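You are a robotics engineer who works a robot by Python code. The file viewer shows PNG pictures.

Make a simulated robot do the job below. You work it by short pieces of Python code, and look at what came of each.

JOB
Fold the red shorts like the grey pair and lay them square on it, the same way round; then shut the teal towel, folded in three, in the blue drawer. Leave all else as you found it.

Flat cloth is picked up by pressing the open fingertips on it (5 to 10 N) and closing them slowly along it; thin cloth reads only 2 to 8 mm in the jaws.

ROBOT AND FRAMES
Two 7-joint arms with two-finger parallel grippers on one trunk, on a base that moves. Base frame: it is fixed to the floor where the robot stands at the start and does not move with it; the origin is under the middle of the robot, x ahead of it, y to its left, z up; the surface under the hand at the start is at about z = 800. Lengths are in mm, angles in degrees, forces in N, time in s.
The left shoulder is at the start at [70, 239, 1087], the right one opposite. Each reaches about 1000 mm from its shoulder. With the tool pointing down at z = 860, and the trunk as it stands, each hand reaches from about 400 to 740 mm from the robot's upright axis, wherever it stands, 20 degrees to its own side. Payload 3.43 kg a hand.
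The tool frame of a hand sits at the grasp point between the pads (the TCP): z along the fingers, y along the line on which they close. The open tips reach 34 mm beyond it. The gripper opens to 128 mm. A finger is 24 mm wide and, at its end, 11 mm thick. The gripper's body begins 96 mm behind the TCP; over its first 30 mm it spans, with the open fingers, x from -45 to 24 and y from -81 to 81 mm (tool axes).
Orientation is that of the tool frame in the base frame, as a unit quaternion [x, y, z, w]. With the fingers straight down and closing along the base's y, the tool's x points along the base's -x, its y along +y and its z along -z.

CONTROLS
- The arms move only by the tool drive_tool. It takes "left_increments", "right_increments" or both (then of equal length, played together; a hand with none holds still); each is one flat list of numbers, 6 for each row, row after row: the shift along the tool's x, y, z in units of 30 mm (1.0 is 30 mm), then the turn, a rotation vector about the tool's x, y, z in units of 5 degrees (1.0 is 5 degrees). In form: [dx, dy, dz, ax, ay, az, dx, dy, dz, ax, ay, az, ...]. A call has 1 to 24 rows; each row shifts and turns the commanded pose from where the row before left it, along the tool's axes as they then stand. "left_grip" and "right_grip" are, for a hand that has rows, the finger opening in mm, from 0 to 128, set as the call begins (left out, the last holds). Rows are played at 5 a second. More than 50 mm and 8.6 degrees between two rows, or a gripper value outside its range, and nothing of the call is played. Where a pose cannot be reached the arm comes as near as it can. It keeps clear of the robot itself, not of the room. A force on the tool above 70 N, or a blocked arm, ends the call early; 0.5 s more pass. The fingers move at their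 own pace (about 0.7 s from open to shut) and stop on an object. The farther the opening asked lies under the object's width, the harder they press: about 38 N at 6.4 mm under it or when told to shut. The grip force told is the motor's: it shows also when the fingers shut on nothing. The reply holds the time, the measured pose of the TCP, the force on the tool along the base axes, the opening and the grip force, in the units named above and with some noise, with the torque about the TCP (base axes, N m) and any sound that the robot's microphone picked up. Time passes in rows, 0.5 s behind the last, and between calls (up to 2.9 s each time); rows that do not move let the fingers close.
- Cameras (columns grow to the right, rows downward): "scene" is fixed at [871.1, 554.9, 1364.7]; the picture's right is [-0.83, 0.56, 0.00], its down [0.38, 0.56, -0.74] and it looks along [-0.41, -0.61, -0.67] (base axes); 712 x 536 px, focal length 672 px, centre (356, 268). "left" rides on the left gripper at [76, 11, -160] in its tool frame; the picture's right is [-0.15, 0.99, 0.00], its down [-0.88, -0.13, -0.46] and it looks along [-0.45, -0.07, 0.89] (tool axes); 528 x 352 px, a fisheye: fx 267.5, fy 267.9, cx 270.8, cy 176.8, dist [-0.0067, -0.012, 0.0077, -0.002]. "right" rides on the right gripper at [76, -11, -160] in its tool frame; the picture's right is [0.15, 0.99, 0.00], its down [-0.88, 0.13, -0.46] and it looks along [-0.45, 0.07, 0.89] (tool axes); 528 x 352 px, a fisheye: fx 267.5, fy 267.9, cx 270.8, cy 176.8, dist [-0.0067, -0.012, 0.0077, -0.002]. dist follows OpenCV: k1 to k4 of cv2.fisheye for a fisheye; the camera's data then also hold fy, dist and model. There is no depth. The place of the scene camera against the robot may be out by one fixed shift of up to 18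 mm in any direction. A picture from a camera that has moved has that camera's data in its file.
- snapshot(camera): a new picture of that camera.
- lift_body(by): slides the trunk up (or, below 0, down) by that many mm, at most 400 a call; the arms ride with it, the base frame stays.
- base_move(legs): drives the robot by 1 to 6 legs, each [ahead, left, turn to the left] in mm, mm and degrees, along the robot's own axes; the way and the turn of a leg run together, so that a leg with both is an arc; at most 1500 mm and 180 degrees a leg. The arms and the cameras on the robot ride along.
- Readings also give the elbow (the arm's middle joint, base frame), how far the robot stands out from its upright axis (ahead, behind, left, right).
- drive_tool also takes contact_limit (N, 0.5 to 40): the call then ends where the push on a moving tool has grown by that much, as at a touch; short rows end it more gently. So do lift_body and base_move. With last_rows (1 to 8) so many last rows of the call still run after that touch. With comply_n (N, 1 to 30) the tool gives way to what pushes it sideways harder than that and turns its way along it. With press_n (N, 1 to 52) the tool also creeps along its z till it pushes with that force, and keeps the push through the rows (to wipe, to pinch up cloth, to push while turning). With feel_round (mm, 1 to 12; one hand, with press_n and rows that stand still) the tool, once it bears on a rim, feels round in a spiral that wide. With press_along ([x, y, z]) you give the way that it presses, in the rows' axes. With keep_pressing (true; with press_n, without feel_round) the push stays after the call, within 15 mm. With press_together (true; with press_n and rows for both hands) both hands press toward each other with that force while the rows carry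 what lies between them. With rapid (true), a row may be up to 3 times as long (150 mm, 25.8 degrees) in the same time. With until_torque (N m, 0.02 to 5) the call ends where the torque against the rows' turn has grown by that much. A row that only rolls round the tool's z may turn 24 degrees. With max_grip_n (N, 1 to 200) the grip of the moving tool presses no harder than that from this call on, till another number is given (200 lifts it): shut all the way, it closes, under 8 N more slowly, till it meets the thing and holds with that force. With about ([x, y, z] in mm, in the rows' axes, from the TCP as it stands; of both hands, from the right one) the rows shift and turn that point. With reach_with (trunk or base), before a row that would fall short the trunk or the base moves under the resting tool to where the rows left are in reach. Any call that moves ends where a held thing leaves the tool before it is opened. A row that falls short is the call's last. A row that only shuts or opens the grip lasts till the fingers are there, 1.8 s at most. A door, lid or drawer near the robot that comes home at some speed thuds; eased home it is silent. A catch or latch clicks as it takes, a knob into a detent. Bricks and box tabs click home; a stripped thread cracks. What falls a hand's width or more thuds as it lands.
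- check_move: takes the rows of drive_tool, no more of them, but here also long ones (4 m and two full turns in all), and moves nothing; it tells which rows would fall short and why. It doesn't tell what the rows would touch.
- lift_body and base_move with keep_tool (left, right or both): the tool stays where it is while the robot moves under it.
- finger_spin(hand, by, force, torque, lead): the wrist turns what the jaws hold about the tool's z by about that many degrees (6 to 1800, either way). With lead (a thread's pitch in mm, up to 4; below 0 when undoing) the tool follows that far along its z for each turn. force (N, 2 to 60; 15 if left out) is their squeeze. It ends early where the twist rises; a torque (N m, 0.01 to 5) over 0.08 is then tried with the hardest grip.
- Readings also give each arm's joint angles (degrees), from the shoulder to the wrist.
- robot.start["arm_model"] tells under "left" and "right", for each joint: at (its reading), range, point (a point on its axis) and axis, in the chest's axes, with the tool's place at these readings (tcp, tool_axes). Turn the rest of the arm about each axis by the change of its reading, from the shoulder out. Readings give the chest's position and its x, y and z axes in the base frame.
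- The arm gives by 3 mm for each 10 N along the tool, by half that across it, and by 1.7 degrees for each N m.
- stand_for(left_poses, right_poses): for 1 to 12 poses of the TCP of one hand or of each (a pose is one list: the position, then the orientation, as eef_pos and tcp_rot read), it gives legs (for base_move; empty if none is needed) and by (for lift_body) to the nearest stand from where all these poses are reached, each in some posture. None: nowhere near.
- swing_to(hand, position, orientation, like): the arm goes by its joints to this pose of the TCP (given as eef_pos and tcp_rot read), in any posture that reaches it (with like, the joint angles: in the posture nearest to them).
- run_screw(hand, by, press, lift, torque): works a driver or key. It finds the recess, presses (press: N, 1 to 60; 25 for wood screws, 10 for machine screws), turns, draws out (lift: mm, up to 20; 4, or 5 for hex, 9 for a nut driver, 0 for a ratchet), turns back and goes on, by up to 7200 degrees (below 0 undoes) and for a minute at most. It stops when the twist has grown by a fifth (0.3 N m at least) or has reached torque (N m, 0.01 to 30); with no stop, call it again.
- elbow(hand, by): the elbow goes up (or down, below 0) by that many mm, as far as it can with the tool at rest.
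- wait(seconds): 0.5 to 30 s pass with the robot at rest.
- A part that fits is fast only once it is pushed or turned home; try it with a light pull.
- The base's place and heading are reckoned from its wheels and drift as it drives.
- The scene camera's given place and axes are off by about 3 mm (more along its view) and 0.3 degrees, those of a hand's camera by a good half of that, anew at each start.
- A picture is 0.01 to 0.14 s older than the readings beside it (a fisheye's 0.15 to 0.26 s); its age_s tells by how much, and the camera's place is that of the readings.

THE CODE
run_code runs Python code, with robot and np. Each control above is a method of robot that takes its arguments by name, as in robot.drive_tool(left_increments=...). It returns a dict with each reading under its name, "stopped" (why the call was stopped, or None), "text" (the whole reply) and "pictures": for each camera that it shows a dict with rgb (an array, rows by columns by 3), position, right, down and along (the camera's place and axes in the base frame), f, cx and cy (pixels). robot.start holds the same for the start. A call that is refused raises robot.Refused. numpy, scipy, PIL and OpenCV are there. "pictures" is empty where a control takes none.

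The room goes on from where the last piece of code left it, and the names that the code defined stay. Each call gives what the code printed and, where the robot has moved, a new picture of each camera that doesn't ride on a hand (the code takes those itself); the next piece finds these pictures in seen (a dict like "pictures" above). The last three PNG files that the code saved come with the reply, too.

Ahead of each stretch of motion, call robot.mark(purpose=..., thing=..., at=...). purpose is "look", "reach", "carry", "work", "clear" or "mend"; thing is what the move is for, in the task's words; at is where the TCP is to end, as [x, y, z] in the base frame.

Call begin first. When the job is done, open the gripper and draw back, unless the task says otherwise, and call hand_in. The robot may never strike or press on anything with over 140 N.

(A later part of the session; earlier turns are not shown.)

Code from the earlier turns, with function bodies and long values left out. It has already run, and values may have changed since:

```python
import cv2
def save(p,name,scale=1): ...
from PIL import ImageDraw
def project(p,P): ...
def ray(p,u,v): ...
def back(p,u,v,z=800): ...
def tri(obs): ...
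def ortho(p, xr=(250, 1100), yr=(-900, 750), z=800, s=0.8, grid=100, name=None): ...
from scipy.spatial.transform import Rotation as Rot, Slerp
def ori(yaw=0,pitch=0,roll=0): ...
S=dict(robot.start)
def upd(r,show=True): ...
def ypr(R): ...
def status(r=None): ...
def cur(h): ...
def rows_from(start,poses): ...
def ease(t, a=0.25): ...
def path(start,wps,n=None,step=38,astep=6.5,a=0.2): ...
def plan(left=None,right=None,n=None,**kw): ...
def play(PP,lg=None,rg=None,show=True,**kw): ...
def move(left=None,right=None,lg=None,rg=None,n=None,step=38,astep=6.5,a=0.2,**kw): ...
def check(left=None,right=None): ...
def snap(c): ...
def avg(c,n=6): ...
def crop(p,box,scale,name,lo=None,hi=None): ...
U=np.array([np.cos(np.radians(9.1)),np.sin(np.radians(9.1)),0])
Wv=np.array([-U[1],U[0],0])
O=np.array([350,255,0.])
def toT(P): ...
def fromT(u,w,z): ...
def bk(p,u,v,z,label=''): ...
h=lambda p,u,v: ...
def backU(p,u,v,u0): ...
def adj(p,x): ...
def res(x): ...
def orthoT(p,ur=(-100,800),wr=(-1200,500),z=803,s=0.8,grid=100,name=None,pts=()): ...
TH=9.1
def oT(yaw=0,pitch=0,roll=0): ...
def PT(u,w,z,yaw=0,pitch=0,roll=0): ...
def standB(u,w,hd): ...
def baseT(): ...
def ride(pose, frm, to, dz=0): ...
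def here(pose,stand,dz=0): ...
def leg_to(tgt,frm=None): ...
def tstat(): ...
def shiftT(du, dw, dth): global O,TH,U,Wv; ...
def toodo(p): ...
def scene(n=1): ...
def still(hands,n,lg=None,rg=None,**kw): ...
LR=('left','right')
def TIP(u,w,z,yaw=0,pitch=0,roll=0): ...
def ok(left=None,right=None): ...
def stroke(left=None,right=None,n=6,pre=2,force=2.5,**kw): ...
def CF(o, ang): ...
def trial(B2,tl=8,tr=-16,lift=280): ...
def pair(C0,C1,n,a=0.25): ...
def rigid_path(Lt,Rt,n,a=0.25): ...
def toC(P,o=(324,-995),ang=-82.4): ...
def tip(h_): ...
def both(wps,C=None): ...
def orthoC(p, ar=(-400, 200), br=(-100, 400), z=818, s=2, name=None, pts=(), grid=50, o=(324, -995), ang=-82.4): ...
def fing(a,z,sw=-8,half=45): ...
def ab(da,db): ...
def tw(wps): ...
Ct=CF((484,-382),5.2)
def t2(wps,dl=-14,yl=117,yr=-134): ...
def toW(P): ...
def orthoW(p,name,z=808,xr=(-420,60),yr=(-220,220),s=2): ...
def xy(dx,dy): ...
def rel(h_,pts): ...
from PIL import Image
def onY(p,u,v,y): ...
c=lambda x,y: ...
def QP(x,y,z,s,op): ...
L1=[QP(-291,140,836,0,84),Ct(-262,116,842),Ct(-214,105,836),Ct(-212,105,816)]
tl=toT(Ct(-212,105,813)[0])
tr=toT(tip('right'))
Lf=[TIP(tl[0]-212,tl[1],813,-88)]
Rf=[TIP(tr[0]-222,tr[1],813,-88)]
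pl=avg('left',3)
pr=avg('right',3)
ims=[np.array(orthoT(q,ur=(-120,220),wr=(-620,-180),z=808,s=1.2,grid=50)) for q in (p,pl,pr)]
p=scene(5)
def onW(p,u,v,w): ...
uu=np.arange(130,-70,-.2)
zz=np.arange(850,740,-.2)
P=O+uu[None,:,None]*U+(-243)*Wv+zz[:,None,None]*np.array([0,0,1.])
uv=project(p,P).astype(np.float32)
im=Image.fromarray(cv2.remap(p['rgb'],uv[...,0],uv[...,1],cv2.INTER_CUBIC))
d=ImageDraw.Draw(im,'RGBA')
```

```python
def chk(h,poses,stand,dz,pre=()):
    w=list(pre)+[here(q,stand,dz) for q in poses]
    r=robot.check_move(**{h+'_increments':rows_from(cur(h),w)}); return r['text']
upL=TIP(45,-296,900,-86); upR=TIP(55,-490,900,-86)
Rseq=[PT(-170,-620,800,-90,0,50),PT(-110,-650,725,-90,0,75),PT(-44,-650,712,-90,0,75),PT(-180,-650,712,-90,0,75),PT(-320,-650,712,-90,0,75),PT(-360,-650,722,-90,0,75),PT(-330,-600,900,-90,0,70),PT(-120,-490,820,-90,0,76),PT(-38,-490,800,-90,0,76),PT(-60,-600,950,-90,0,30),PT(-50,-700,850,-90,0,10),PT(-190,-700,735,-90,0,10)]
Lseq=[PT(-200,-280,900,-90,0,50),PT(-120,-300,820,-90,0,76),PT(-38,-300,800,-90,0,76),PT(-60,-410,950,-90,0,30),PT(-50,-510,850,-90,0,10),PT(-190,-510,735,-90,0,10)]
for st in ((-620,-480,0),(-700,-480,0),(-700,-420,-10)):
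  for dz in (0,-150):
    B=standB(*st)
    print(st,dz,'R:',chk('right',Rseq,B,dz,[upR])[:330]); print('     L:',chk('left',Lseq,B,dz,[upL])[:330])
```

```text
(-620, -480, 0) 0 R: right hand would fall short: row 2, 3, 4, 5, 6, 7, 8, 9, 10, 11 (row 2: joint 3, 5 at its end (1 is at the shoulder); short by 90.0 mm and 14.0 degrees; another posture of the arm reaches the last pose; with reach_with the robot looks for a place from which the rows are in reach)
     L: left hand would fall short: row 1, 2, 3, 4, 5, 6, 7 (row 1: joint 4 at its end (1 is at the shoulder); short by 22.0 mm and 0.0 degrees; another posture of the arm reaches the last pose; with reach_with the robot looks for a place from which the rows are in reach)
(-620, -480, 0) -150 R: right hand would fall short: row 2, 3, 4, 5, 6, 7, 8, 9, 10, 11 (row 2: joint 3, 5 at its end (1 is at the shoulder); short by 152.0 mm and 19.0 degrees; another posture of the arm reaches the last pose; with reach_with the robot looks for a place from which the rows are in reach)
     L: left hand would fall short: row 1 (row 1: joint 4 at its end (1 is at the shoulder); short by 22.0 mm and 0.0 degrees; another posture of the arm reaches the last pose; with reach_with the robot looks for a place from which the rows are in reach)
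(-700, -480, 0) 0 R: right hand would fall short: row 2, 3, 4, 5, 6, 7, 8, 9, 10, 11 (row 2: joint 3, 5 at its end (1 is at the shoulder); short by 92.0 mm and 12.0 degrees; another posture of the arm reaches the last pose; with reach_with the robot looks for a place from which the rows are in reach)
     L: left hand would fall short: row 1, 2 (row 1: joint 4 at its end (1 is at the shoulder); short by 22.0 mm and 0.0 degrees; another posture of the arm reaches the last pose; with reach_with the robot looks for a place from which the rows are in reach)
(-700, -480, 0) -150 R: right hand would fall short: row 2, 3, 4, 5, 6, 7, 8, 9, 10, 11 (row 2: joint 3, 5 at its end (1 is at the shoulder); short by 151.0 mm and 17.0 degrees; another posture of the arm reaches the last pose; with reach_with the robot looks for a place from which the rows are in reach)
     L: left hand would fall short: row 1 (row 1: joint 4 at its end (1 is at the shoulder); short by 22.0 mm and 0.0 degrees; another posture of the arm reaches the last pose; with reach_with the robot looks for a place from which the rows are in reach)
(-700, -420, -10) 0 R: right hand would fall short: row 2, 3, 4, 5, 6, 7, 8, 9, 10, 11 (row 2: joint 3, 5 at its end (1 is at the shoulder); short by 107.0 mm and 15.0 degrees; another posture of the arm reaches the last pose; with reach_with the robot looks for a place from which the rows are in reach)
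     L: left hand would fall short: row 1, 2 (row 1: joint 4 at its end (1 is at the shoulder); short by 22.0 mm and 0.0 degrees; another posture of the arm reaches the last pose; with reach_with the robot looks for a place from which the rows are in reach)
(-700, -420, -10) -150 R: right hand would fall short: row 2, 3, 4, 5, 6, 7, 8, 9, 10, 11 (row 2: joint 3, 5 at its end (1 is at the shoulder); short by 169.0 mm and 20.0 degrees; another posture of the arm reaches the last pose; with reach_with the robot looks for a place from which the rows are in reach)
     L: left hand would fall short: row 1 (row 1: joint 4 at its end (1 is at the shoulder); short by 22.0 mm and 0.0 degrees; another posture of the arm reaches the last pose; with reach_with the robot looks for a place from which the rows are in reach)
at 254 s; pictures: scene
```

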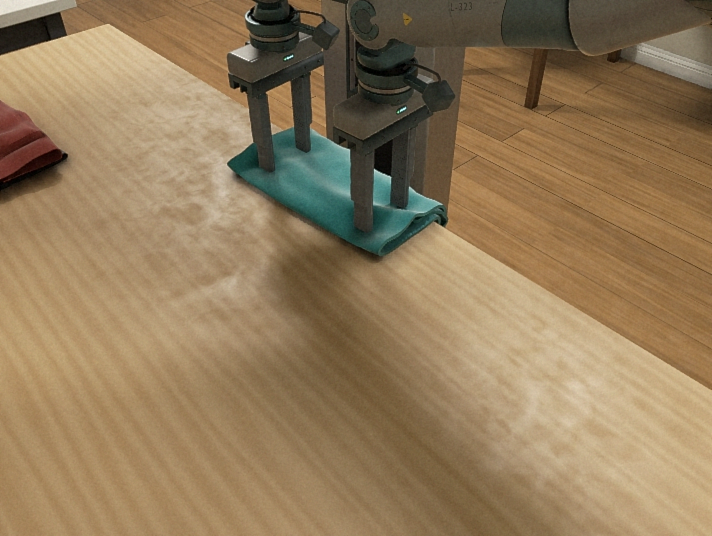

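```python
am=robot.start['arm_model']
import json; print(json.dumps(am)[:2500] if not isinstance(am,str) else am[:2500])
print(S['chest position'],S['chest axes'])
```

```text
{"left": {"at": [98.53, 61.16, -86.75, 112.23, 97.78, -98.24, 51.82], "range": [[-66.0, 170.0], [-23.0, 147.0], [-147.0, 147.0], [2.0, 144.0], [-164.0, 164.0], [-115.0, 115.0], [-172.0, 172.0]], "point": [[65.7, 162.4, 0.8], [65.7, 238.5, 0.8], [127.0, 351.1, 10.4], [297.9, 598.0, 38.8], [388.8, 534.8, 59.1], [528.8, 356.9, 92.7], [529.1, 357.0, 37.7]], "axis": [[0.0, -1.0, -0.0008], [-0.1523, -0.0008, 0.9883], [-0.4767, -0.8759, -0.0742], [0.2011, -0.0265, -0.9792], [-0.6117, 0.7774, -0.1467], [-0.7853, -0.6191, -0.0063], [-0.007, -0.0012, 1.0]], "slides": [false, false, false, false, false, false, false], "tcp": [530.4, 357.2, -143.3], "tool_axes": [[-1.0, -0.0011, -0.0071], [-0.0012, 1.0, 0.0012], [0.007, 0.0012, -1.0]]}, "right": {"at": [101.01, 33.77, -84.27, 116.49, -76.58, 96.42, -96.04], "range": [[-66.0, 170.0], [-23.0, 147.0], [-147.0, 147.0], [2.0, 144.0], [-164.0, 164.0], [-115.0, 115.0], [-172.0, 172.0]], "point": [[65.7, -164.2, 0.5], [65.7, -240.4, 0.4], [170.5, -311.8, 21.2], [432.1, -451.6, 76.3], [474.8, -349.3, 96.2], [498.7, -123.2, 121.9], [499.0, -123.1, 66.9]], "axis": [[0.0, -1.0, -0.0008], [0.1948, 0.0008, -0.9809], [0.8154, -0.556, 0.1614], [-0.2482, -0.0838, 0.9651], [0.1044, 0.9881, 0.1126], [-0.9944, 0.1058, -0.006], [0.006, 0.0002, -1.0]], "slides": [false, false, false, false, false, false, false], "tcp": [500.1, -123.1, -114.1], "tool_axes": [[-1.0, 0.0006, -0.006], [0.0006, 1.0, 0.0002], [0.006, 0.0002, -1.0]]}}
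[271.1, -359.4, 1381.5] [[0.9354, 0.3535, -0.003], [-0.3535, 0.9354, -0.0012], [0.0024, 0.0022, 1.0]]
at 254 s; pictures: none, as the robot has not moved
```

```python
class Arm:
    def __init__(s,h):
        m=am[h]; s.at=np.array(m['at']); s.rng=np.array(m['range']); s.pt=np.array(m['point']); s.ax=np.array(m['axis']); s.ax/=np.linalg.norm(s.ax,axis=1)[:,None]
        s.tcp=np.array(m['tcp']); s.R=Rot.from_matrix(np.array(m['tool_axes']).T).as_matrix()
    def fk(s,q,full=False):
        R=np.eye(3); t=np.zeros(3); P=[];A=[]
        for i in range(7):
            a=s.ax[i]; th=np.radians(q[i]-s.at[i]); K=np.array([[0,-a[2],a[1]],[a[2],0,-a[0]],[-a[1],a[0],0]])
            Ri=np.eye(3)+np.sin(th)*K+(1-np.cos(th))*K@K
            P.append(R@s.pt[i]+t); A.append(R@a)
            t=t+R@(s.pt[i]-Ri@s.pt[i]); R=R@Ri
        p=R@s.tcp+t; Rt=R@s.R
        return (p,Rt,np.array(P),np.array(A)) if full else (p,Rt)
    def ik(s,p,Rm,q0,it=60,ns=0.3):
        q=np.array(q0,float); mid=s.rng.mean(1); hr=(s.rng[:,1]-s.rng[:,0])/2
        for k in range(it):
            pp,Rt,P,A=s.fk(q,True)
            e=np.r_[(p-pp)/300,Rot.from_matrix(Rm@Rt.T).as_rotvec()]
            J=np.vstack([np.cross(A,pp-P).T/300,A.T])
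            Jp=J.T@np.linalg.inv(J@J.T+1e-3*np.eye(6))
            x=(q-mid)/hr; g=-x**5*ns*(k<it-8)
            dq=Jp@e+(np.eye(7)-Jp@J)@g*0.3
            m=np.abs(dq).max(); dq*=min(1,0.35/max(m,1e-9))
            q=np.clip(q+np.degrees(dq),s.rng[:,0]+1,s.rng[:,1]-1)
        pp,Rt=s.fk(q); return q,np.linalg.norm(p-pp),np.degrees(Rot.from_matrix(Rm@Rt.T).magnitude())
    def margin(s,q): return float(np.minimum(q-s.rng[:,0],s.rng[:,1]-q).min())
AR={h:Arm(h) for h in LR}
def chest(B=None,z=None):
    if B is None: B=np.array(S['robot x, y, heading'])
    if z is None: z=S['chest position'][2]
    Rc=Rot.from_euler('z',B[2],degrees=True).as_matrix()
    return np.array([B[0],B[1],z])+Rc@np.array([6,4,0.]),Rc
def inC(pose,B=None,z=None):
    c,Rc=chest(B,z); return Rc.T@(np.asarray(pose[0])-c),Rc.T@pose[1].as_matrix()
for h in LR:
    pq,Rq=AR[h].fk(S[h+'_joint angles']); pc,Rc_=inC(cur(h)); print(h,(pq-pc).round(1),np.degrees(Rot.from_matrix(Rq@Rc_.T).magnitude()).round(1))
rs=np.random.RandomState(0)
def sols(h,pose,B,z,n=25):
    p_,R_=inC(pose,B,z); a=AR[h]; out=[]
    for i in range(n):
        q,e,er=a.ik(p_,R_,rs.uniform(a.rng[:,0]*.8,a.rng[:,1]*.8),it=70)
        if e<3 and er<1.5 and not any(np.abs(q-o).max()<25 for o in out): out.append(q)
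    return sorted(out,key=lambda q:-a.margin(q))
B=standB(-650,-480,0)
for z in (1382,1200):
  for nm,h,pose in (('handle-90','right',PT(-44,-650,712,-90,0,75)),('handle+90','right',PT(-44,-650,712,90,0,-75)),('gripR','right',PT(-38,-490,800,-90,0,76)),('gripL','left',PT(-38,-300,800,-90,0,76)),('placeR','right',PT(-190,-700,735,-90,0,10))):
    print(z,nm,[(q.round().astype(int).tolist(),round(AR[h].margin(q))) for q in sols(h,pose,B,z,14)[:4]])
```

```text
left [-1.4  0.3  2.7] 0.5
right [-0.4 -0.5  1.9] 0.5
1382 handle-90 [([12, 19, -58, 64, 101, 44, 32], 42), ([33, 22, -104, 64, -51, -66, -135], 37), ([2, 8, -28, 64, 74, 25, 34], 31), ([0, 4, -19, 64, -119, -20, -141], 27)]
1382 handle+90 [([12, 19, -59, 64, -79, -44, 32], 42), ([2, 8, -28, 64, -105, -26, 33], 31), ([20, 22, -77, 64, 113, 54, -144], 28), ([0, 2, -16, 64, 56, 18, -138], 25)]
1382 gripR [([13, 7, -58, 74, 112, 52, 7], 30), ([44, 9, -114, 74, -33, -82, -146], 26), ([1, -5, -32, 74, 94, 32, 0], 18)]
1382 gripL [([34, 30, -96, 84, -49, -68, 30], 47), ([-2, 12, -27, 84, -73, -25, -1], 35), ([-6, -6, -2, 84, 127, 4, 138], 17), ([-6, -8, 1, 84, -5, -2, -93], 15)]
1382 placeR [([9, 29, -41, 101, 21, -81, 131], 34), ([47, 41, -100, 101, -145, 60, -10], 19), ([27, 40, -71, 101, -150, 71, -28], 14), ([-2, -13, 12, 101, -10, -86, 76], 10)]
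1200 handle-90 [([-7, 6, -17, 103, -37, -27, 132], 29), ([-3, 14, -27, 103, 136, 34, -32], 28), ([50, 34, -112, 103, -35, -82, -152], 20), ([-9, -4, -6, 103, -18, -21, 104], 19)]
1200 handle+90 [([7, 27, -47, 103, -48, -49, -11], 41), ([-8, 1, -12, 103, -30, -24, -60], 24), ([-9, -9, -1, 103, -6, -20, -93], 14), ([42, 36, -99, 103, 141, 76, -160], 12)]
1200 gripR [([64, 14, -118, 106, -17, -100, -154], 15), ([-4, -12, -25, 106, -47, -38, 123], 11)]
1200 gripL [([36, 40, -83, 116, -36, -75, 4], 28), ([15, 33, -53, 116, -38, -61, -16], 28), ([0, 17, -27, 116, 147, 45, 138], 17), ([-7, -7, -4, 116, -9, -34, -88], 16)]
1200 placeR [([45, 48, -76, 125, -135, 87, -17], 19), ([21, 38, -43, 125, 36, -103, 145], 12), ([88, 40, -133, 125, 48, -57, -168], 4), ([7, -22, 16, 125, 157, 114, -118], 1)]
at 254 s; pictures: none, as the robot has not moved
```

```python
def RP(u,w,z,r): return PT(u,w,z,90,0,-r)
def LP(u,w,z,r): return PT(u,w,z,-90,0,r)
print(RP(0,0,0,75)[1].apply([0,0,1])@U,RP(0,0,0,75)[1].apply([1,0,0])@Wv, LP(0,0,0,75)[1].apply([0,0,1])@U)
from scipy.spatial.transform import Slerp
def follow(h,seq,B,z,q0,k=4,it=14):
    a=AR[h]; q,e,er=a.ik(*inC(seq[0],B,z),q0,it=80); out=[(q,e)]; mm=a.margin(q); em=e
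    for p0_,p1_ in zip(seq[:-1],seq[1:]):
        sl=Slerp([0,1],Rot.concatenate([p0_[1],p1_[1]]))
        for t in np.arange(1,k+1)/k:
            q,e,er=a.ik(*inC((p0_[0]*(1-t)+p1_[0]*t,sl(t)),B,z),q,it=it,ns=.15); mm=min(mm,a.margin(q)); em=max(em,e)
        out.append((q,e))
    return out,mm,em
Rseq=[RP(-110,-650,725,75),RP(-44,-650,712,75),RP(-320,-650,712,75),RP(-360,-650,722,75),RP(-330,-600,880,70),RP(-120,-490,820,76),RP(-38,-490,800,76),RP(-60,-600,950,30),RP(-50,-700,850,10),RP(-190,-700,735,10)]
Lseq=[LP(-200,-280,900,50),LP(-120,-300,820,76),LP(-38,-300,800,76),LP(-60,-410,950,30),LP(-50,-510,850,10),LP(-190,-510,735,10)]
for z in (1382,1280):
  for u in (-620,-700):
    for w in (-440,-520):
        B=standB(u,w,0)
        oR,mR,eR=follow('right',Rseq,B,z,[25,25,-85,70,-60,-55,35]); oL,mL,eL=follow('left',Lseq,B,z,[45,35,-100,100,-20,-70,20])
        print(z,u,w,'R',round(mR),round(eR),[round(AR['right'].margin(q)) for q,_ in oR],'L',round(mL),round(eL),[round(AR['left'].margin(q)) for q,_ in oL])
```

```text
0.9659258262890684 -1.0000000000000002 0.9659258262890684
1382 -620 -440 R 19 0 [54, 50, 42, 40, 21, 41, 37, 19, 27, 39] L 12 0 [12, 45, 49, 13, 21, 27]
1382 -620 -520 R 13 0 [46, 42, 41, 40, 25, 31, 27, 13, 17, 31] L 10 0 [10, 44, 55, 20, 24, 32]
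1382 -700 -440 R 22 0 [51, 45, 47, 45, 22, 39, 34, 26, 33, 43] L 19 0 [19, 49, 46, 24, 21, 25]
1382 -700 -520 R 20 0 [43, 37, 46, 44, 26, 29, 25, 20, 25, 35] L 18 0 [18, 51, 54, 30, 32, 36]
1280 -620 -440 R 1 0 [42, 51, 36, 34, 3, 32, 40, 1, 12, 24] L 1 25 [1, 27, 38, 1, 9, 16]
1280 -620 -520 R 1 22 [44, 49, 38, 36, 8, 31, 29, 1, 3, 17] L 1 43 [1, 25, 36, 8, 16, 21]
1280 -700 -440 R 5 0 [50, 55, 37, 34, 5, 39, 38, 11, 19, 30] L 6 0 [6, 35, 48, 14, 23, 26]
1280 -700 -520 R 5 0 [50, 46, 39, 36, 9, 31, 28, 5, 10, 20] L 5 0 [5, 33, 46, 20, 26, 29]
at 254 s; pictures: none, as the robot has not moved
```

```python
r=stroke(left=(11,0),right=(0,0),n=3,pre=0,force=3.0)
tl=toT(tip('left')); tr=toT(tip('right'))
robot.mark(purpose='clear',thing='teal towel, left at the table edge',at=[float(x) for x in TIP(tl[0],tl[1],858,-85)[0]])
move([TIP(tl[0],tl[1],858,-85)],[TIP(tr[0],tr[1],858,-85)],n=4)
p=scene(3)
crop(p,(200,90,470,290),4,'s.png')
pl=avg('left',3); pr=avg('right',3)
Image.fromarray(np.hstack([pl['rgb'],pr['rgb']])).resize((1584,528),Image.BICUBIC).save('h.png')
```

```text
t 255.2 stopped None base [267.4, -366.5, 20.9] chest z 1381.5
  left [453.2 -32.5 846.1] ypr [-76.8   0.    0.3] F [-2.  -1.   2.7] w 60.5 g 0.1 q [  56   51 -116  134   36  -73   -1]
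  right [ 479.4 -224.2  845.9] ypr [-76.6  -0.3  -0.2] F [ 0.8 -0.6  3.3] w 60.1 g 0.1 q [  59    2 -119  119 -132   82   46]
  > left joints allow a turn about the tool's z of: [190.0, -280.0]
  > right joints allow a turn about the tool's z of: [170.0, -250.0]
t 256.5 stopped None base [267.4, -366.5, 20.9] chest z 1381.5
  left [454.1 -32.  891. ] ypr [-76.8  -0.    0. ] F [-0.8 -0.5  0. ] w 60.3 g 0.1 q [  60   53 -114  140   40  -77    0]
  right [ 478.7 -224.5  890.9] ypr [-77.1   0.    0.2] F [-0.5 -0.7 -0.7] w 60.1 g 0.0 q [  62    1 -116  124 -128   87   49]
  > left joints allow a turn about the tool's z of: [190.0, -220.0]
  > right joints allow a turn about the tool's z of: [150.0, -250.0]
at 257 s; pictures: scene, s.png, h.png
```

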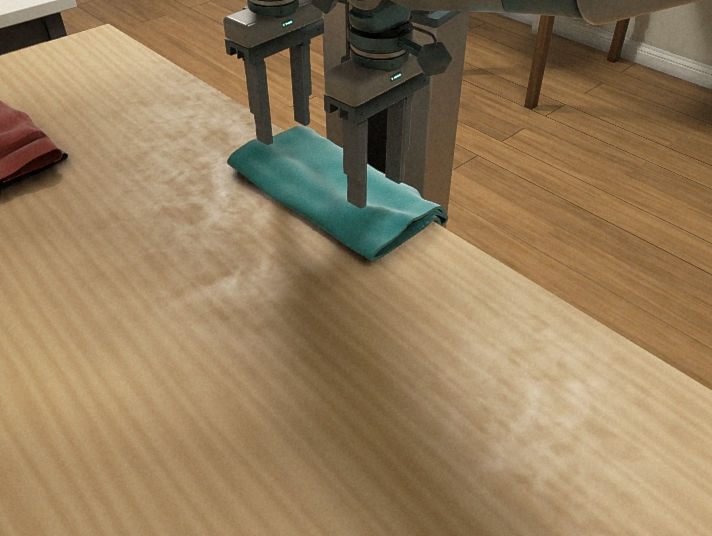

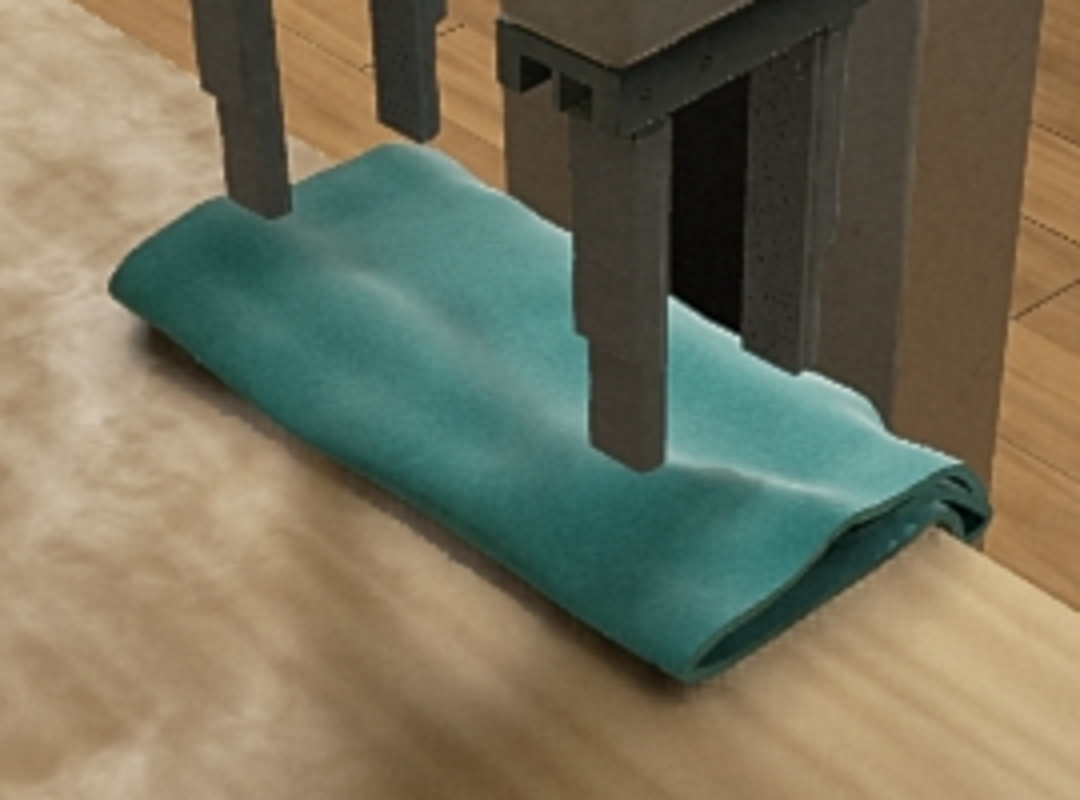

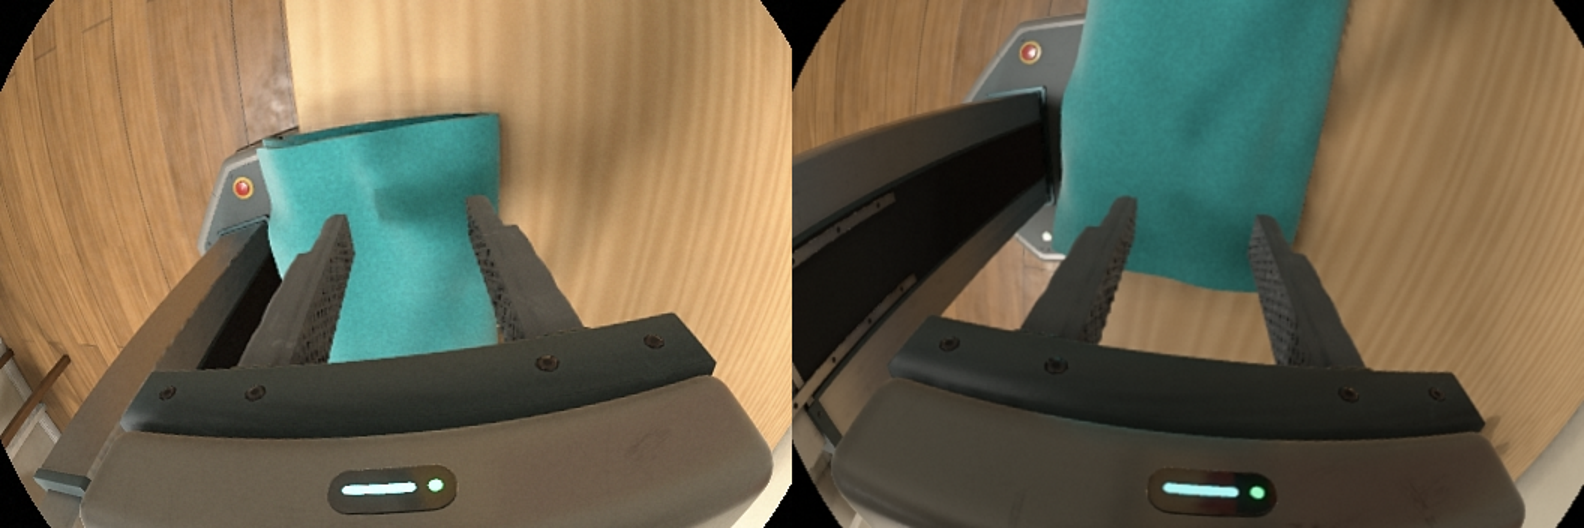

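```python
B=standB(-700,-460,0)
robot.mark(purpose='reach',thing='blue drawer, handle',at=[float(x) for x in RP(-44,-640,712,75)[0]])
print(leg_to(B))
upd(robot.base_move(legs=[leg_to(B)])); tstat()
p=scene(3)
pl=avg('left',3); pr=avg('right',3)
Image.fromarray(np.hstack([pl['rgb'],pr['rgb']])).resize((1584,528),Image.BICUBIC).save('h.png')
```

```text
[-512.1774546350108, 199.35009134960717, -12.799999999999999]
t 259.5 stopped None base [-280.2, -301.1, 7.0] chest z 1381.5
  left [-25.9 -21.1 891. ] ypr [-90.5  -0.2  -0. ] F [-0.7 -0.7  0.3] w 60.3 g 0.1 q [  60   53 -114  140   41  -77    0]
  right [ -47.5 -214.   890.8] ypr [-90.6   0.1   0.2] F [-0.6 -0.6 -0.2] w 60.1 g 0.0 q [  62    1 -116  124 -128   87   48]
base T [-702.8 -458.8   -1.1]
  left T [-411.6 -217.4  891. ] ypr [-98.6  -0.2  -0. ] elbow [-387.5  101.4 1229. ]
  right T [-460.2 -405.4  890.8] ypr [-98.7   0.1   0.2] elbow [-268.8 -682.1 1168. ]
at 260 s; pictures: scene, h.png
```

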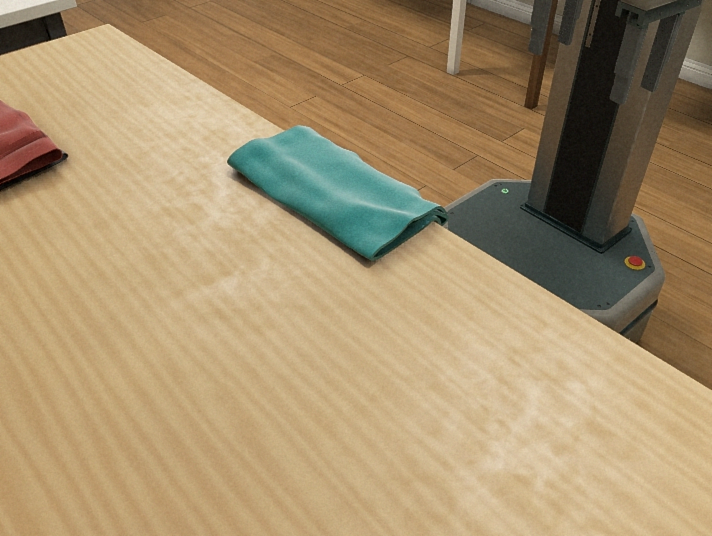

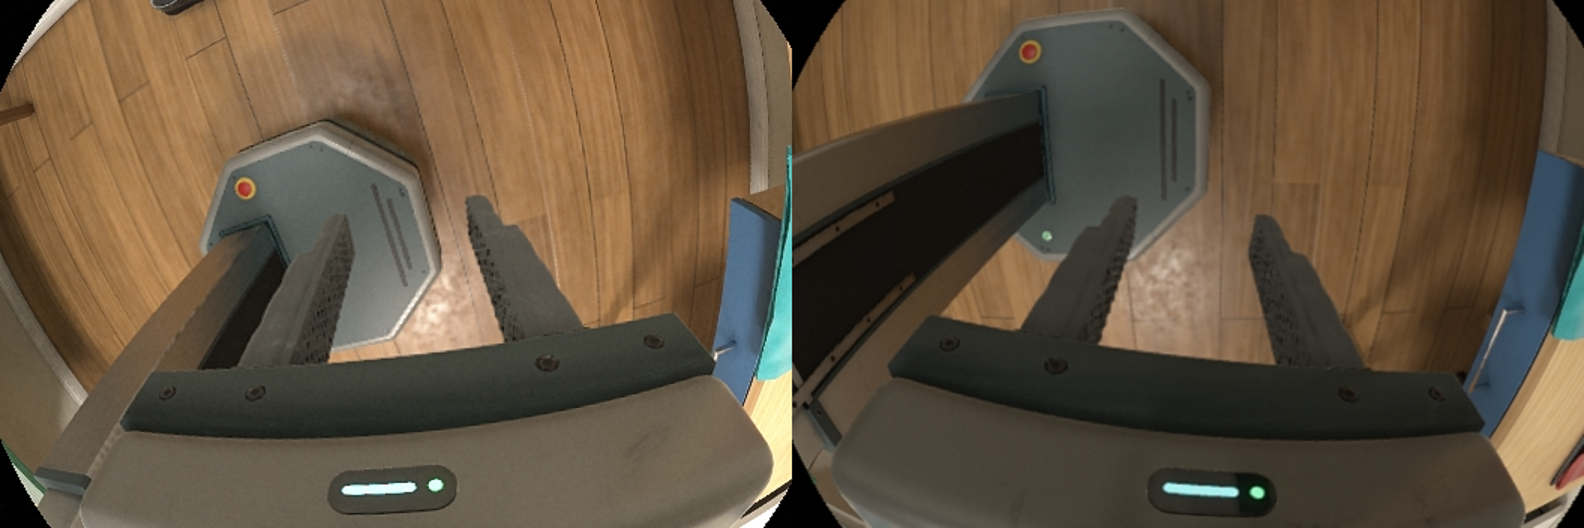

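```python
a=AR['right']; c,Rc=chest()
tgt=RP(-210,-635,745,75)
q0=np.array(S['right_joint angles'])
for seed in ([25,25,-85,70,-60,-55,35],[40,20,-105,90,-45,-70,40]):
    q1,e,er=a.ik(*inC(tgt),seed,it=80,ns=0.03); print(q1.round(),e)
    for t in np.linspace(0,1,9):
        pp,Rt,P,A=a.fk(q0+(q1-q0)*t,True); print('   ',toT(c+Rc@(pp+Rt[:,2]*34)).round(0),'elbow',toT(c+Rc@P[3]).round(0))
```

```text
[ 15.  30. -84.  85. -65. -67.  29.] 2.360884497795176e-13
    [-453. -408.  858.] elbow [-262. -683. 1170.]
    [-524. -351.  851.] elbow [-285. -709. 1134.]
    [-554. -285.  874.] elbow [-312. -735. 1102.]
    [-529. -227.  905.] elbow [-343. -761. 1074.]
    [-453. -200.  921.] elbow [-378. -787. 1050.]
    [-346. -224.  906.] elbow [-415. -812. 1032.]
    [-243. -310.  858.] elbow [-454. -838. 1019.]
    [-179. -454.  793.] elbow [-493. -863. 1012.]
    [-177. -635.  736.] elbow [-533. -887. 1011.]
[  28.   29. -105.   85.  -55.  -79.   36.] 2.7408903977723625e-13
    [-453. -408.  858.] elbow [-262. -683. 1170.]
    [-528. -365.  844.] elbow [-279. -709. 1142.]
    [-565. -308.  860.] elbow [-299. -735. 1118.]
    [-547. -252.  885.] elbow [-322. -760. 1095.]
    [-474. -220.  895.] elbow [-347. -786. 1076.]
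    [-367. -238.  877.] elbow [-375. -811. 1060.]
    [-261. -318.  832.] elbow [-404. -835. 1048.]
    [-189. -458.  776.] elbow [-434. -859. 1039.]
    [-177. -635.  736.] elbow [-465. -883. 1034.]
at 260 s; pictures: none, as the robot has not moved
```

```python
res=[]
F=RP(-200,-635,750,72)
qF,e,er=a.ik(*inC(F),[18,28,-84,82,-62,-64,30],it=80,ns=0.03); print(qF.round())
st=cur('right')
def track(h,seq,q,k=8):
    a_=AR[h]; mm=99; em=0
    for p0_,p1_ in zip(seq[:-1],seq[1:]):
        sl=Slerp([0,1],Rot.concatenate([p0_[1],p1_[1]]))
        for t in np.arange(1,k+1)/k:
            q,e,er=a_.ik(*inC((p0_[0]*(1-t)+p1_[0]*t,sl(t))),q,it=12,ns=.1); mm=min(mm,a_.margin(q)); em=max(em,e)
    return q,mm,em
for u in (-380,-300):
  for w in (-560,-640):
    for z in (760,830):
      for yaw,pit in ((-90,0),(-45,0),(0,0),(30,0)):
        for lean,hd in ((0,0),(30,30),(45,40),(55,60)):
            R=Rot.from_euler('z',TH+hd,degrees=True)*Rot.from_euler('y',-lean,degrees=True)*Rot.from_euler('z',-hd,degrees=True)*ori(yaw)
            M=(fromT(u,w,z),R)
            qM,mm,em=track('right',[st,M],q0,k=5)
            if em>3: continue
            T=np.array([toT(c+Rc@(lambda r:r[0]+r[1][:,2]*34)(a.fk(qM+(qF-qM)*t))) for t in np.linspace(0,1,9)])
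            ln=np.linalg.norm(np.diff(T,axis=0),axis=1).sum()+np.linalg.norm(T[0]-toT(tip('right')))
            res.append((round(ln),round(np.abs(qM-q0).sum()+np.abs(qF-qM).sum()),u,w,z,yaw,lean,hd,round(mm),qM.round().astype(int).tolist(),T.max(0).round().tolist(),T[:,2].min().round()))
for r in sorted(res,key=lambda r:r[0]+r[1])[:12]: print(r)
```

```text
[ 16.  31. -82.  88. -60. -65.  25.]
(961, 440, -300, -560, 830, -90, 0, 0, 20, [69, 25, -121, 113, -126, 65, 11], [-154.0, -316.0, 858.0], np.float64(739.0))
(971, 440, -300, -560, 760, -90, 0, 0, 22, [64, 22, -123, 104, -129, 59, 9], [-159.0, -322.0, 822.0], np.float64(723.0))
(1002, 430, -380, -560, 830, -90, 0, 0, 19, [66, 24, -124, 123, -135, 70, 23], [-166.0, -303.0, 870.0], np.float64(739.0))
(1013, 440, -380, -560, 760, -90, 0, 0, 21, [60, 22, -126, 113, -139, 64, 21], [-168.0, -310.0, 833.0], np.float64(725.0))
(989, 469, -300, -640, 830, -90, 0, 0, 19, [71, 35, -124, 117, -128, 61, 6], [-153.0, -365.0, 850.0], np.float64(739.0))
(999, 463, -300, -640, 760, -90, 0, 0, 20, [65, 31, -126, 107, -131, 55, 5], [-158.0, -369.0, 816.0], np.float64(720.0))
(1045, 464, -380, -640, 760, -90, 0, 0, 18, [62, 33, -129, 116, -143, 60, 17], [-168.0, -358.0, 825.0], np.float64(721.0))
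(1036, 473, -380, -640, 830, -90, 0, 0, 15, [68, 35, -128, 127, -139, 66, 18], [-166.0, -354.0, 859.0], np.float64(739.0))
(1007, 551, -300, -560, 830, -45, 0, 0, 16, [77, 20, -131, 113, -125, 57, -27], [-153.0, -299.0, 867.0], np.float64(739.0))
(1023, 547, -300, -560, 760, -45, 0, 0, 13, [70, 17, -134, 104, -128, 51, -28], [-160.0, -303.0, 830.0], np.float64(723.0))
(1056, 538, -380, -560, 830, -45, 0, 0, 13, [73, 18, -134, 123, -135, 62, -13], [-166.0, -284.0, 882.0], np.float64(739.0))
(1072, 541, -380, -560, 760, -45, 0, 0, 10, [67, 16, -137, 113, -139, 57, -14], [-168.0, -290.0, 844.0], np.float64(726.0))
at 260 s; pictures: none, as the robot has not moved
```

```python
def selfmotion(h,pose,q,steps=40,d=4):
    a_=AR[h]; p_,R_=inC(pose); out=[]
    for sgn in (1,-1):
        qq=q.copy(); prev=None; lst=[]
        for i in range(steps):
            pp,Rt,P,A=a_.fk(qq,True); J=np.vstack([np.cross(A,pp-P).T/300,A.T]); n=np.linalg.svd(J)[2][-1]
            if prev is None: n=n*sgn*np.sign(n[2])
            elif n@prev<0: n=-n
            prev=n; qq,e,er=a_.ik(p_,R_,qq+d*n,it=9,ns=0)
            if e>2 or a_.margin(qq)<8: break
            lst.append(qq)
        out=lst[::-1]+out if sgn<0 else out+lst
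    return out
def sweep(qa,qb,n=13): return np.array([toT(c+Rc@(lambda r:r[0]+r[1][:,2]*34)(a.fk(qa+(qb-qa)*t))) for t in np.linspace(0,1,n)])
for F in (RP(-200,-635,750,72),RP(-200,-635,790,55)):
  qF,e,er=a.ik(*inC(F),[18,28,-84,82,-62,-64,30],it=80,ns=0.03)
  for q in selfmotion('right',F,qF)[::5]:
    T=sweep(q0,q); d=T[-1]-T[0]; d/=np.linalg.norm(d); dev=np.linalg.norm((T-T[0])-np.outer((T-T[0])@d,d),axis=1).max()
    print(q.round().astype(int),round(np.linalg.norm(np.diff(T,axis=0),axis=1).sum()),round(dev),T.max(0).round(),T.min(0).round())
  print()
```

```text
[  47   21 -137   88  -32  -92   51] 897 166 [-168. -251.  868.] [-594. -635.  739.]
[  41   26 -124   88  -41  -86   43] 898 176 [-168. -242.  880.] [-580. -635.  739.]
[  33   30 -111   88  -48  -80   36] 908 189 [-168. -229.  897.] [-570. -635.  739.]
[ 24  31 -97  88 -54 -72  30] 927 205 [-167. -216.  915.] [-563. -635.  739.]
[ 14  31 -80  88 -61 -63  24] 961 228 [-161. -199.  938.] [-556. -635.  739.]
[  6  29 -66  88 -67 -54  19] 999 249 [-156. -183.  959.] [-551. -635.  739.]
[ -2  25 -52  88 -72 -45  14] 1045 274 [-149. -167.  983.] [-546. -635.  739.]
[ -8  19 -39  88 -78 -35  10] 1100 303 [-141. -150. 1011.] [-541. -635.  739.]
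[-13  11 -26  88 -84 -24   6] 1162 336 [-131. -133. 1041.] [-534. -635.  739.]
[-16   3 -15  88 -92 -13   5] 1225 371 [-115. -118. 1072.] [-524. -635.  739.]
[ -17   -3   -7   88 -105   -6   12] 1258 394 [ -99. -107. 1088.] [-514. -635.  739.]
[ -18   -5   -4   88 -120   -3   24] 1254 402 [ -91. -102. 1086.] [-503. -635.  739.]

[  60   25 -138  105  -16  -84   45] 899 144 [-172. -273.  917.] [-608. -635.  770.]
[  52   31 -126  105  -20  -81   35] 915 165 [-172. -262.  937.] [-596. -635.  770.]
[  43   35 -112  105  -24  -77   25] 942 186 [-172. -251.  959.] [-589. -635.  770.]
[ 34  37 -99 105 -28 -73  15] 979 211 [-168. -238.  982.] [-587. -635.  770.]
[ 24  37 -85 105 -30 -68   6] 1023 238 [-161. -223. 1007.] [-586. -635.  770.]
[ 12  35 -68 105 -32 -62  -5] 1089 273 [-153. -205. 1042.] [-587. -635.  770.]
[  4  31 -55 105 -32 -56 -15] 1155 304 [-145. -190. 1076.] [-589. -635.  770.]
[ -4  25 -43 105 -32 -51 -26] 1232 340 [-135. -177. 1114.] [-592. -635.  770.]
[ -9  18 -32 105 -29 -45 -39] 1321 379 [-123. -165. 1158.] [-597. -635.  770.]
[-13  11 -22 105 -25 -40 -53] 1416 421 [-104. -155. 1205.] [-602. -635.  770.]
[-16   3 -14 105 -19 -37 -68] 1513 461 [ -85. -147. 1253.] [-607. -635.  770.]
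[-17  -4  -6 105 -11 -34 -83] 1609 505 [ -67. -143. 1300.] [-613. -635.  770.]
[-17 -11   1 105  -3 -33 -98] 1704 548 [ -50. -143. 1345.] [-618. -635.  770.]
at 260 s; pictures: none, as the robot has not moved
```

```python
M=PT(-310,-700,820,-95,0,0)
F=RP(-200,-635,748,72)
qF,e,er=a.ik(*inC(F),[36,29,-116,88,-45,-82,39],it=80,ns=0.0); print(qF.round())
Lw=[LP(-350,-215,885,20),LP(-230,-225,860,60)]
Rw=[PT(-385,-560,865,-97,0,0),M]
if ok(Lw,Rw):
    move(Lw,Rw,lg=76,rg=50)
    T=sweep(np.array(S['right_joint angles']),qF); print(T.round(0)); tstat()
```

```text
[  36.   28. -116.   87.  -45.  -82.   39.]
every row is in reach
t 263.3 stopped None base [-280.6, -301.3, 7.1] chest z 1381.5
  left [155.1  -2.7 859.6] ypr [-81.8  -0.   60. ] F [0.5 0.5 2.4] w 76.2 g 0.2 q [  42   47 -112  120  -33  -83   23]
  right [ 143.6 -484.3  819.2] ypr [-87.1   0.2  -0.1] F [-0.8 -0.4 -0.4] w 50.2 g 0.1 q [  71   43 -125  117 -130   58    5]
  > left joints allow a turn about the tool's z of: [220.0, -270.0]
  > right joints allow a turn about the tool's z of: [230.0, -190.0]
[[-303. -701.  788.]
 [-336. -643.  774.]
 [-357. -586.  772.]
 [-365. -533.  778.]
 [-357. -487.  788.]
 [-335. -453.  799.]
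 [-303. -434.  807.]
 [-265. -431.  808.]
 [-225. -445.  803.]
 [-192. -475.  791.]
 [-168. -519.  774.]
 [-159. -574.  755.]
 [-168. -635.  737.]]
base T [-703.2 -459.    -1. ]
  left T [-229.8 -224.7  859.6] ypr [-89.9  -0.   60. ] elbow [-424.1   71.3 1141. ]
  right T [-309.1 -699.9  819.2] ypr [-95.2   0.2  -0.1] elbow [-336.3 -972.5 1255. ]
at 263 s; pictures: scene
```

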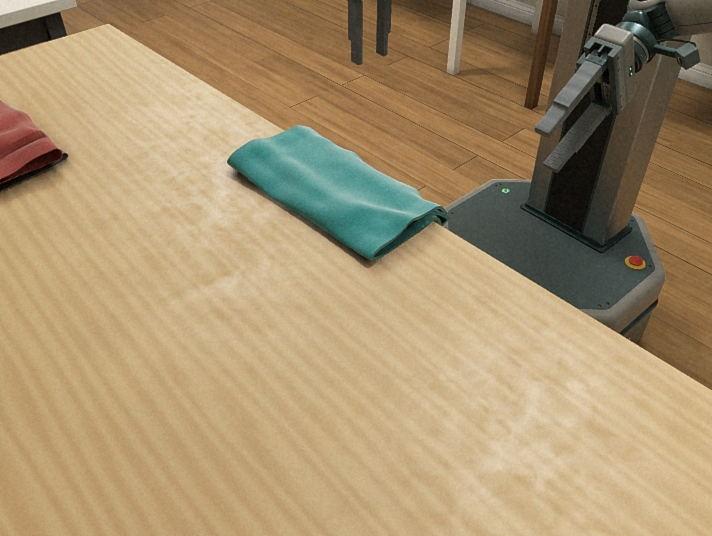

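```python
pr0=avg('right',2)
r=upd(robot.swing_to(hand='right',position=[float(x) for x in F[0]],orientation=[float(x) for x in F[1].as_quat()],like=[float(x) for x in qF])); tstat()
p=scene(3); pl=avg('left',3); pr=avg('right',3)
save(pl,'a.png',2); save(pr,'b.png',2)
```

```text
t 267.7 stopped None base [-280.6, -301.3, 7.1] chest z 1381.4
  left [155.5  -2.7 859.8] ypr [-81.8  -0.   60. ] F [0.7 0.  2.8] w 76.2 g 0.1 q [  42   47 -112  120  -33  -83   23]
  right [ 241.6 -403.9  747.9] ypr [ 98.1   0.1 -71.9] F [ 1.  -1.1 -2.2] w 50.2 g 0.0 q [  34   29 -111   87  -47  -80   37]
base T [-703.2 -459.    -1. ]
  left T [-229.4 -224.8  859.8] ypr [-89.9  -0.   60. ] elbow [-423.2   71.2 1141. ]
  right T [-200.7 -634.1  747.9] ypr [ 90.    0.1 -71.9] elbow [-439.8 -883.  1052. ]
at 268 s; pictures: scene, a.png, b.png
```

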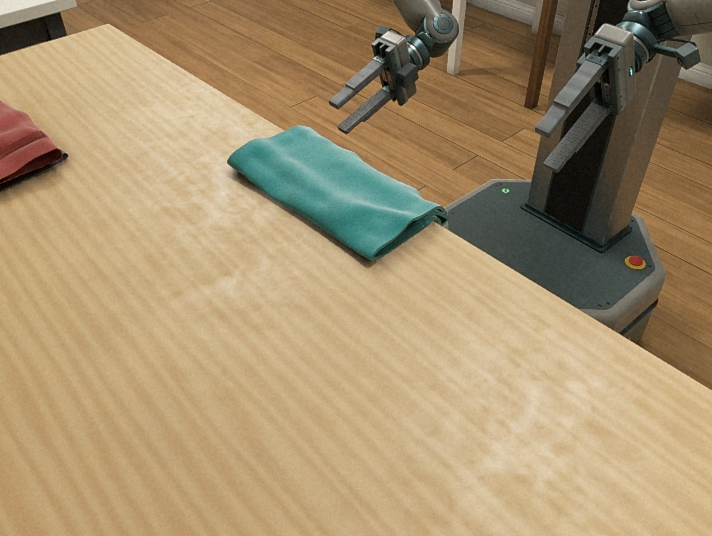

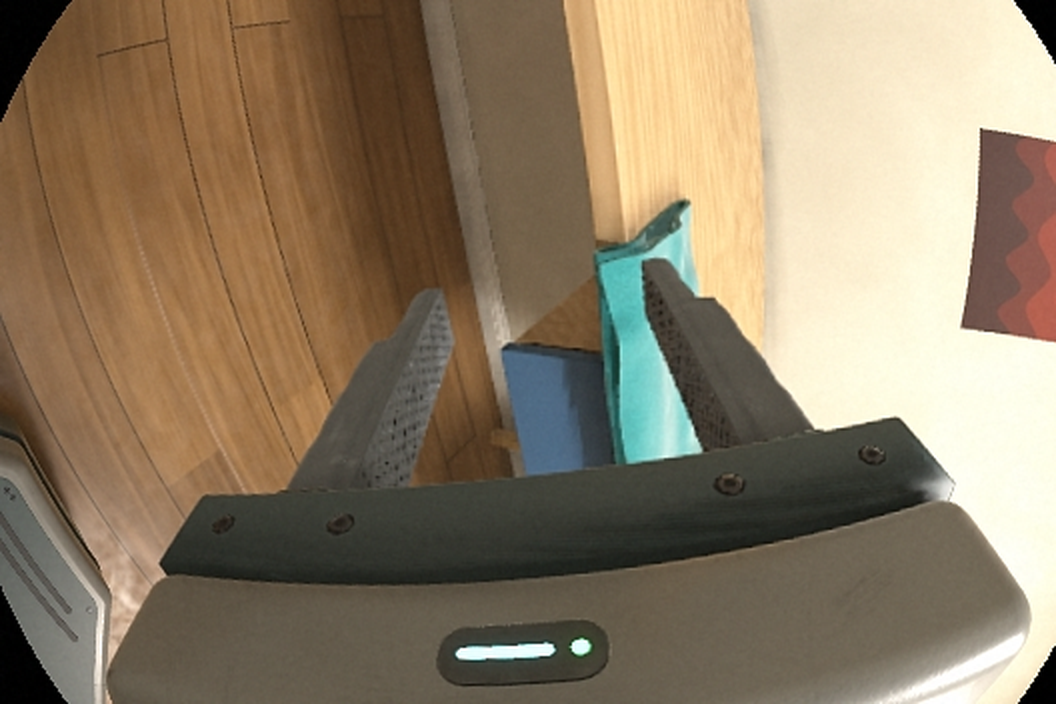

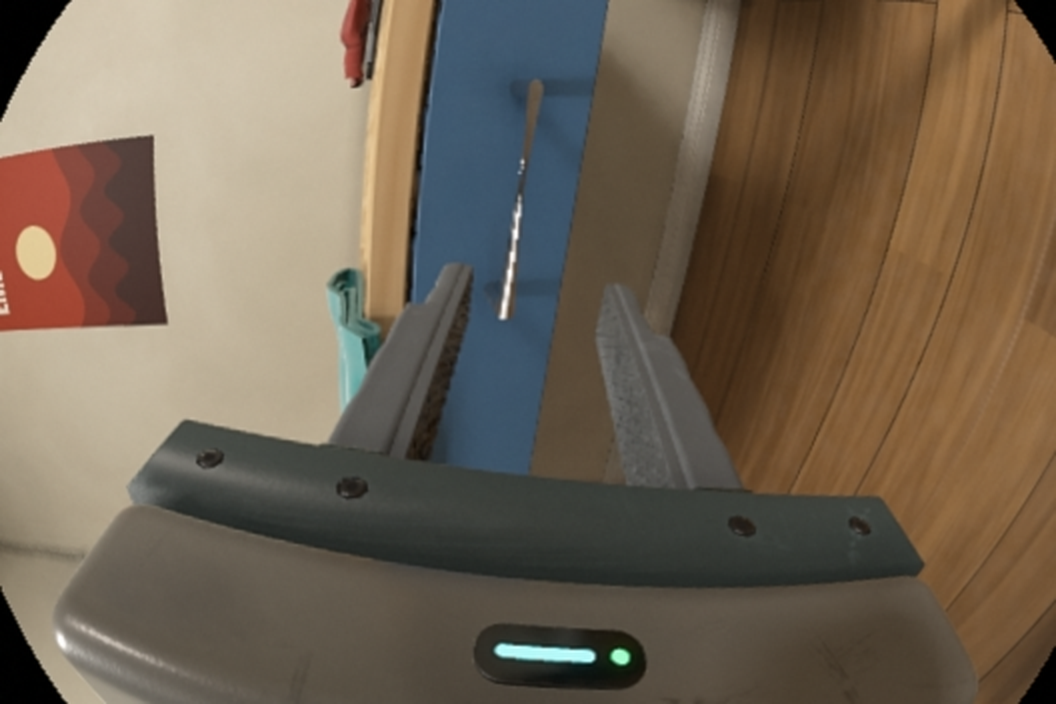

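```python
save(pr0,'a.png',2)
def frontT(p,u0,wr=(-960,-150),zr=(620,860),s=1.8):
    ww=np.arange(wr[1],wr[0],-1/s); zz=np.arange(zr[1],zr[0],-1/s)
    P=O+u0*U+ww[None,:,None]*Wv+zz[:,None,None]*np.array([0,0,1.])
    uv=project(p,P).astype(np.float32)
    im=Image.fromarray(cv2.remap(p['rgb'],uv[...,0],uv[...,1],cv2.INTER_CUBIC)); d=ImageDraw.Draw(im,'RGBA')
    for w_ in range(int(np.ceil(wr[0]/50)*50),wr[1],50): x=(wr[1]-w_)*s; d.line([(x,0),(x,im.size[1])],fill=(255,255,255,60)); d.text((x+2,2),str(w_),fill=(255,0,0,255))
    for z_ in range(int(np.ceil(zr[0]/20)*20),zr[1],20): y=(zr[1]-z_)*s; d.line([(0,y),(im.size[0],y)],fill=(255,255,255,60)); d.text((2,y),str(z_),fill=(255,0,0,255))
    return np.array(im)
Image.fromarray(np.vstack([frontT(q,0) for q in (pl,pr,pr0)])).save('f.png')
d=ImageDraw.Draw(im:=Image.fromarray(p['rgb']).resize((712*3,536*3),Image.BICUBIC))
for h,op in(('left',76),('right',50)):
    P_,R_=cur(h)
    for sy in(-1,1):
        for sx in (-12,12):
            u_,v_=project(p,P_+R_.apply([sx,sy*op/2,34])); d.ellipse([u_*3+1-2,v_*3+1-2,u_*3+1+2,v_*3+1+2],outline=(255,0,0))
im.crop((900,0,2000,600)).save('s.png')
```

```text
at 268 s; pictures: a.png, f.png, s.png
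```

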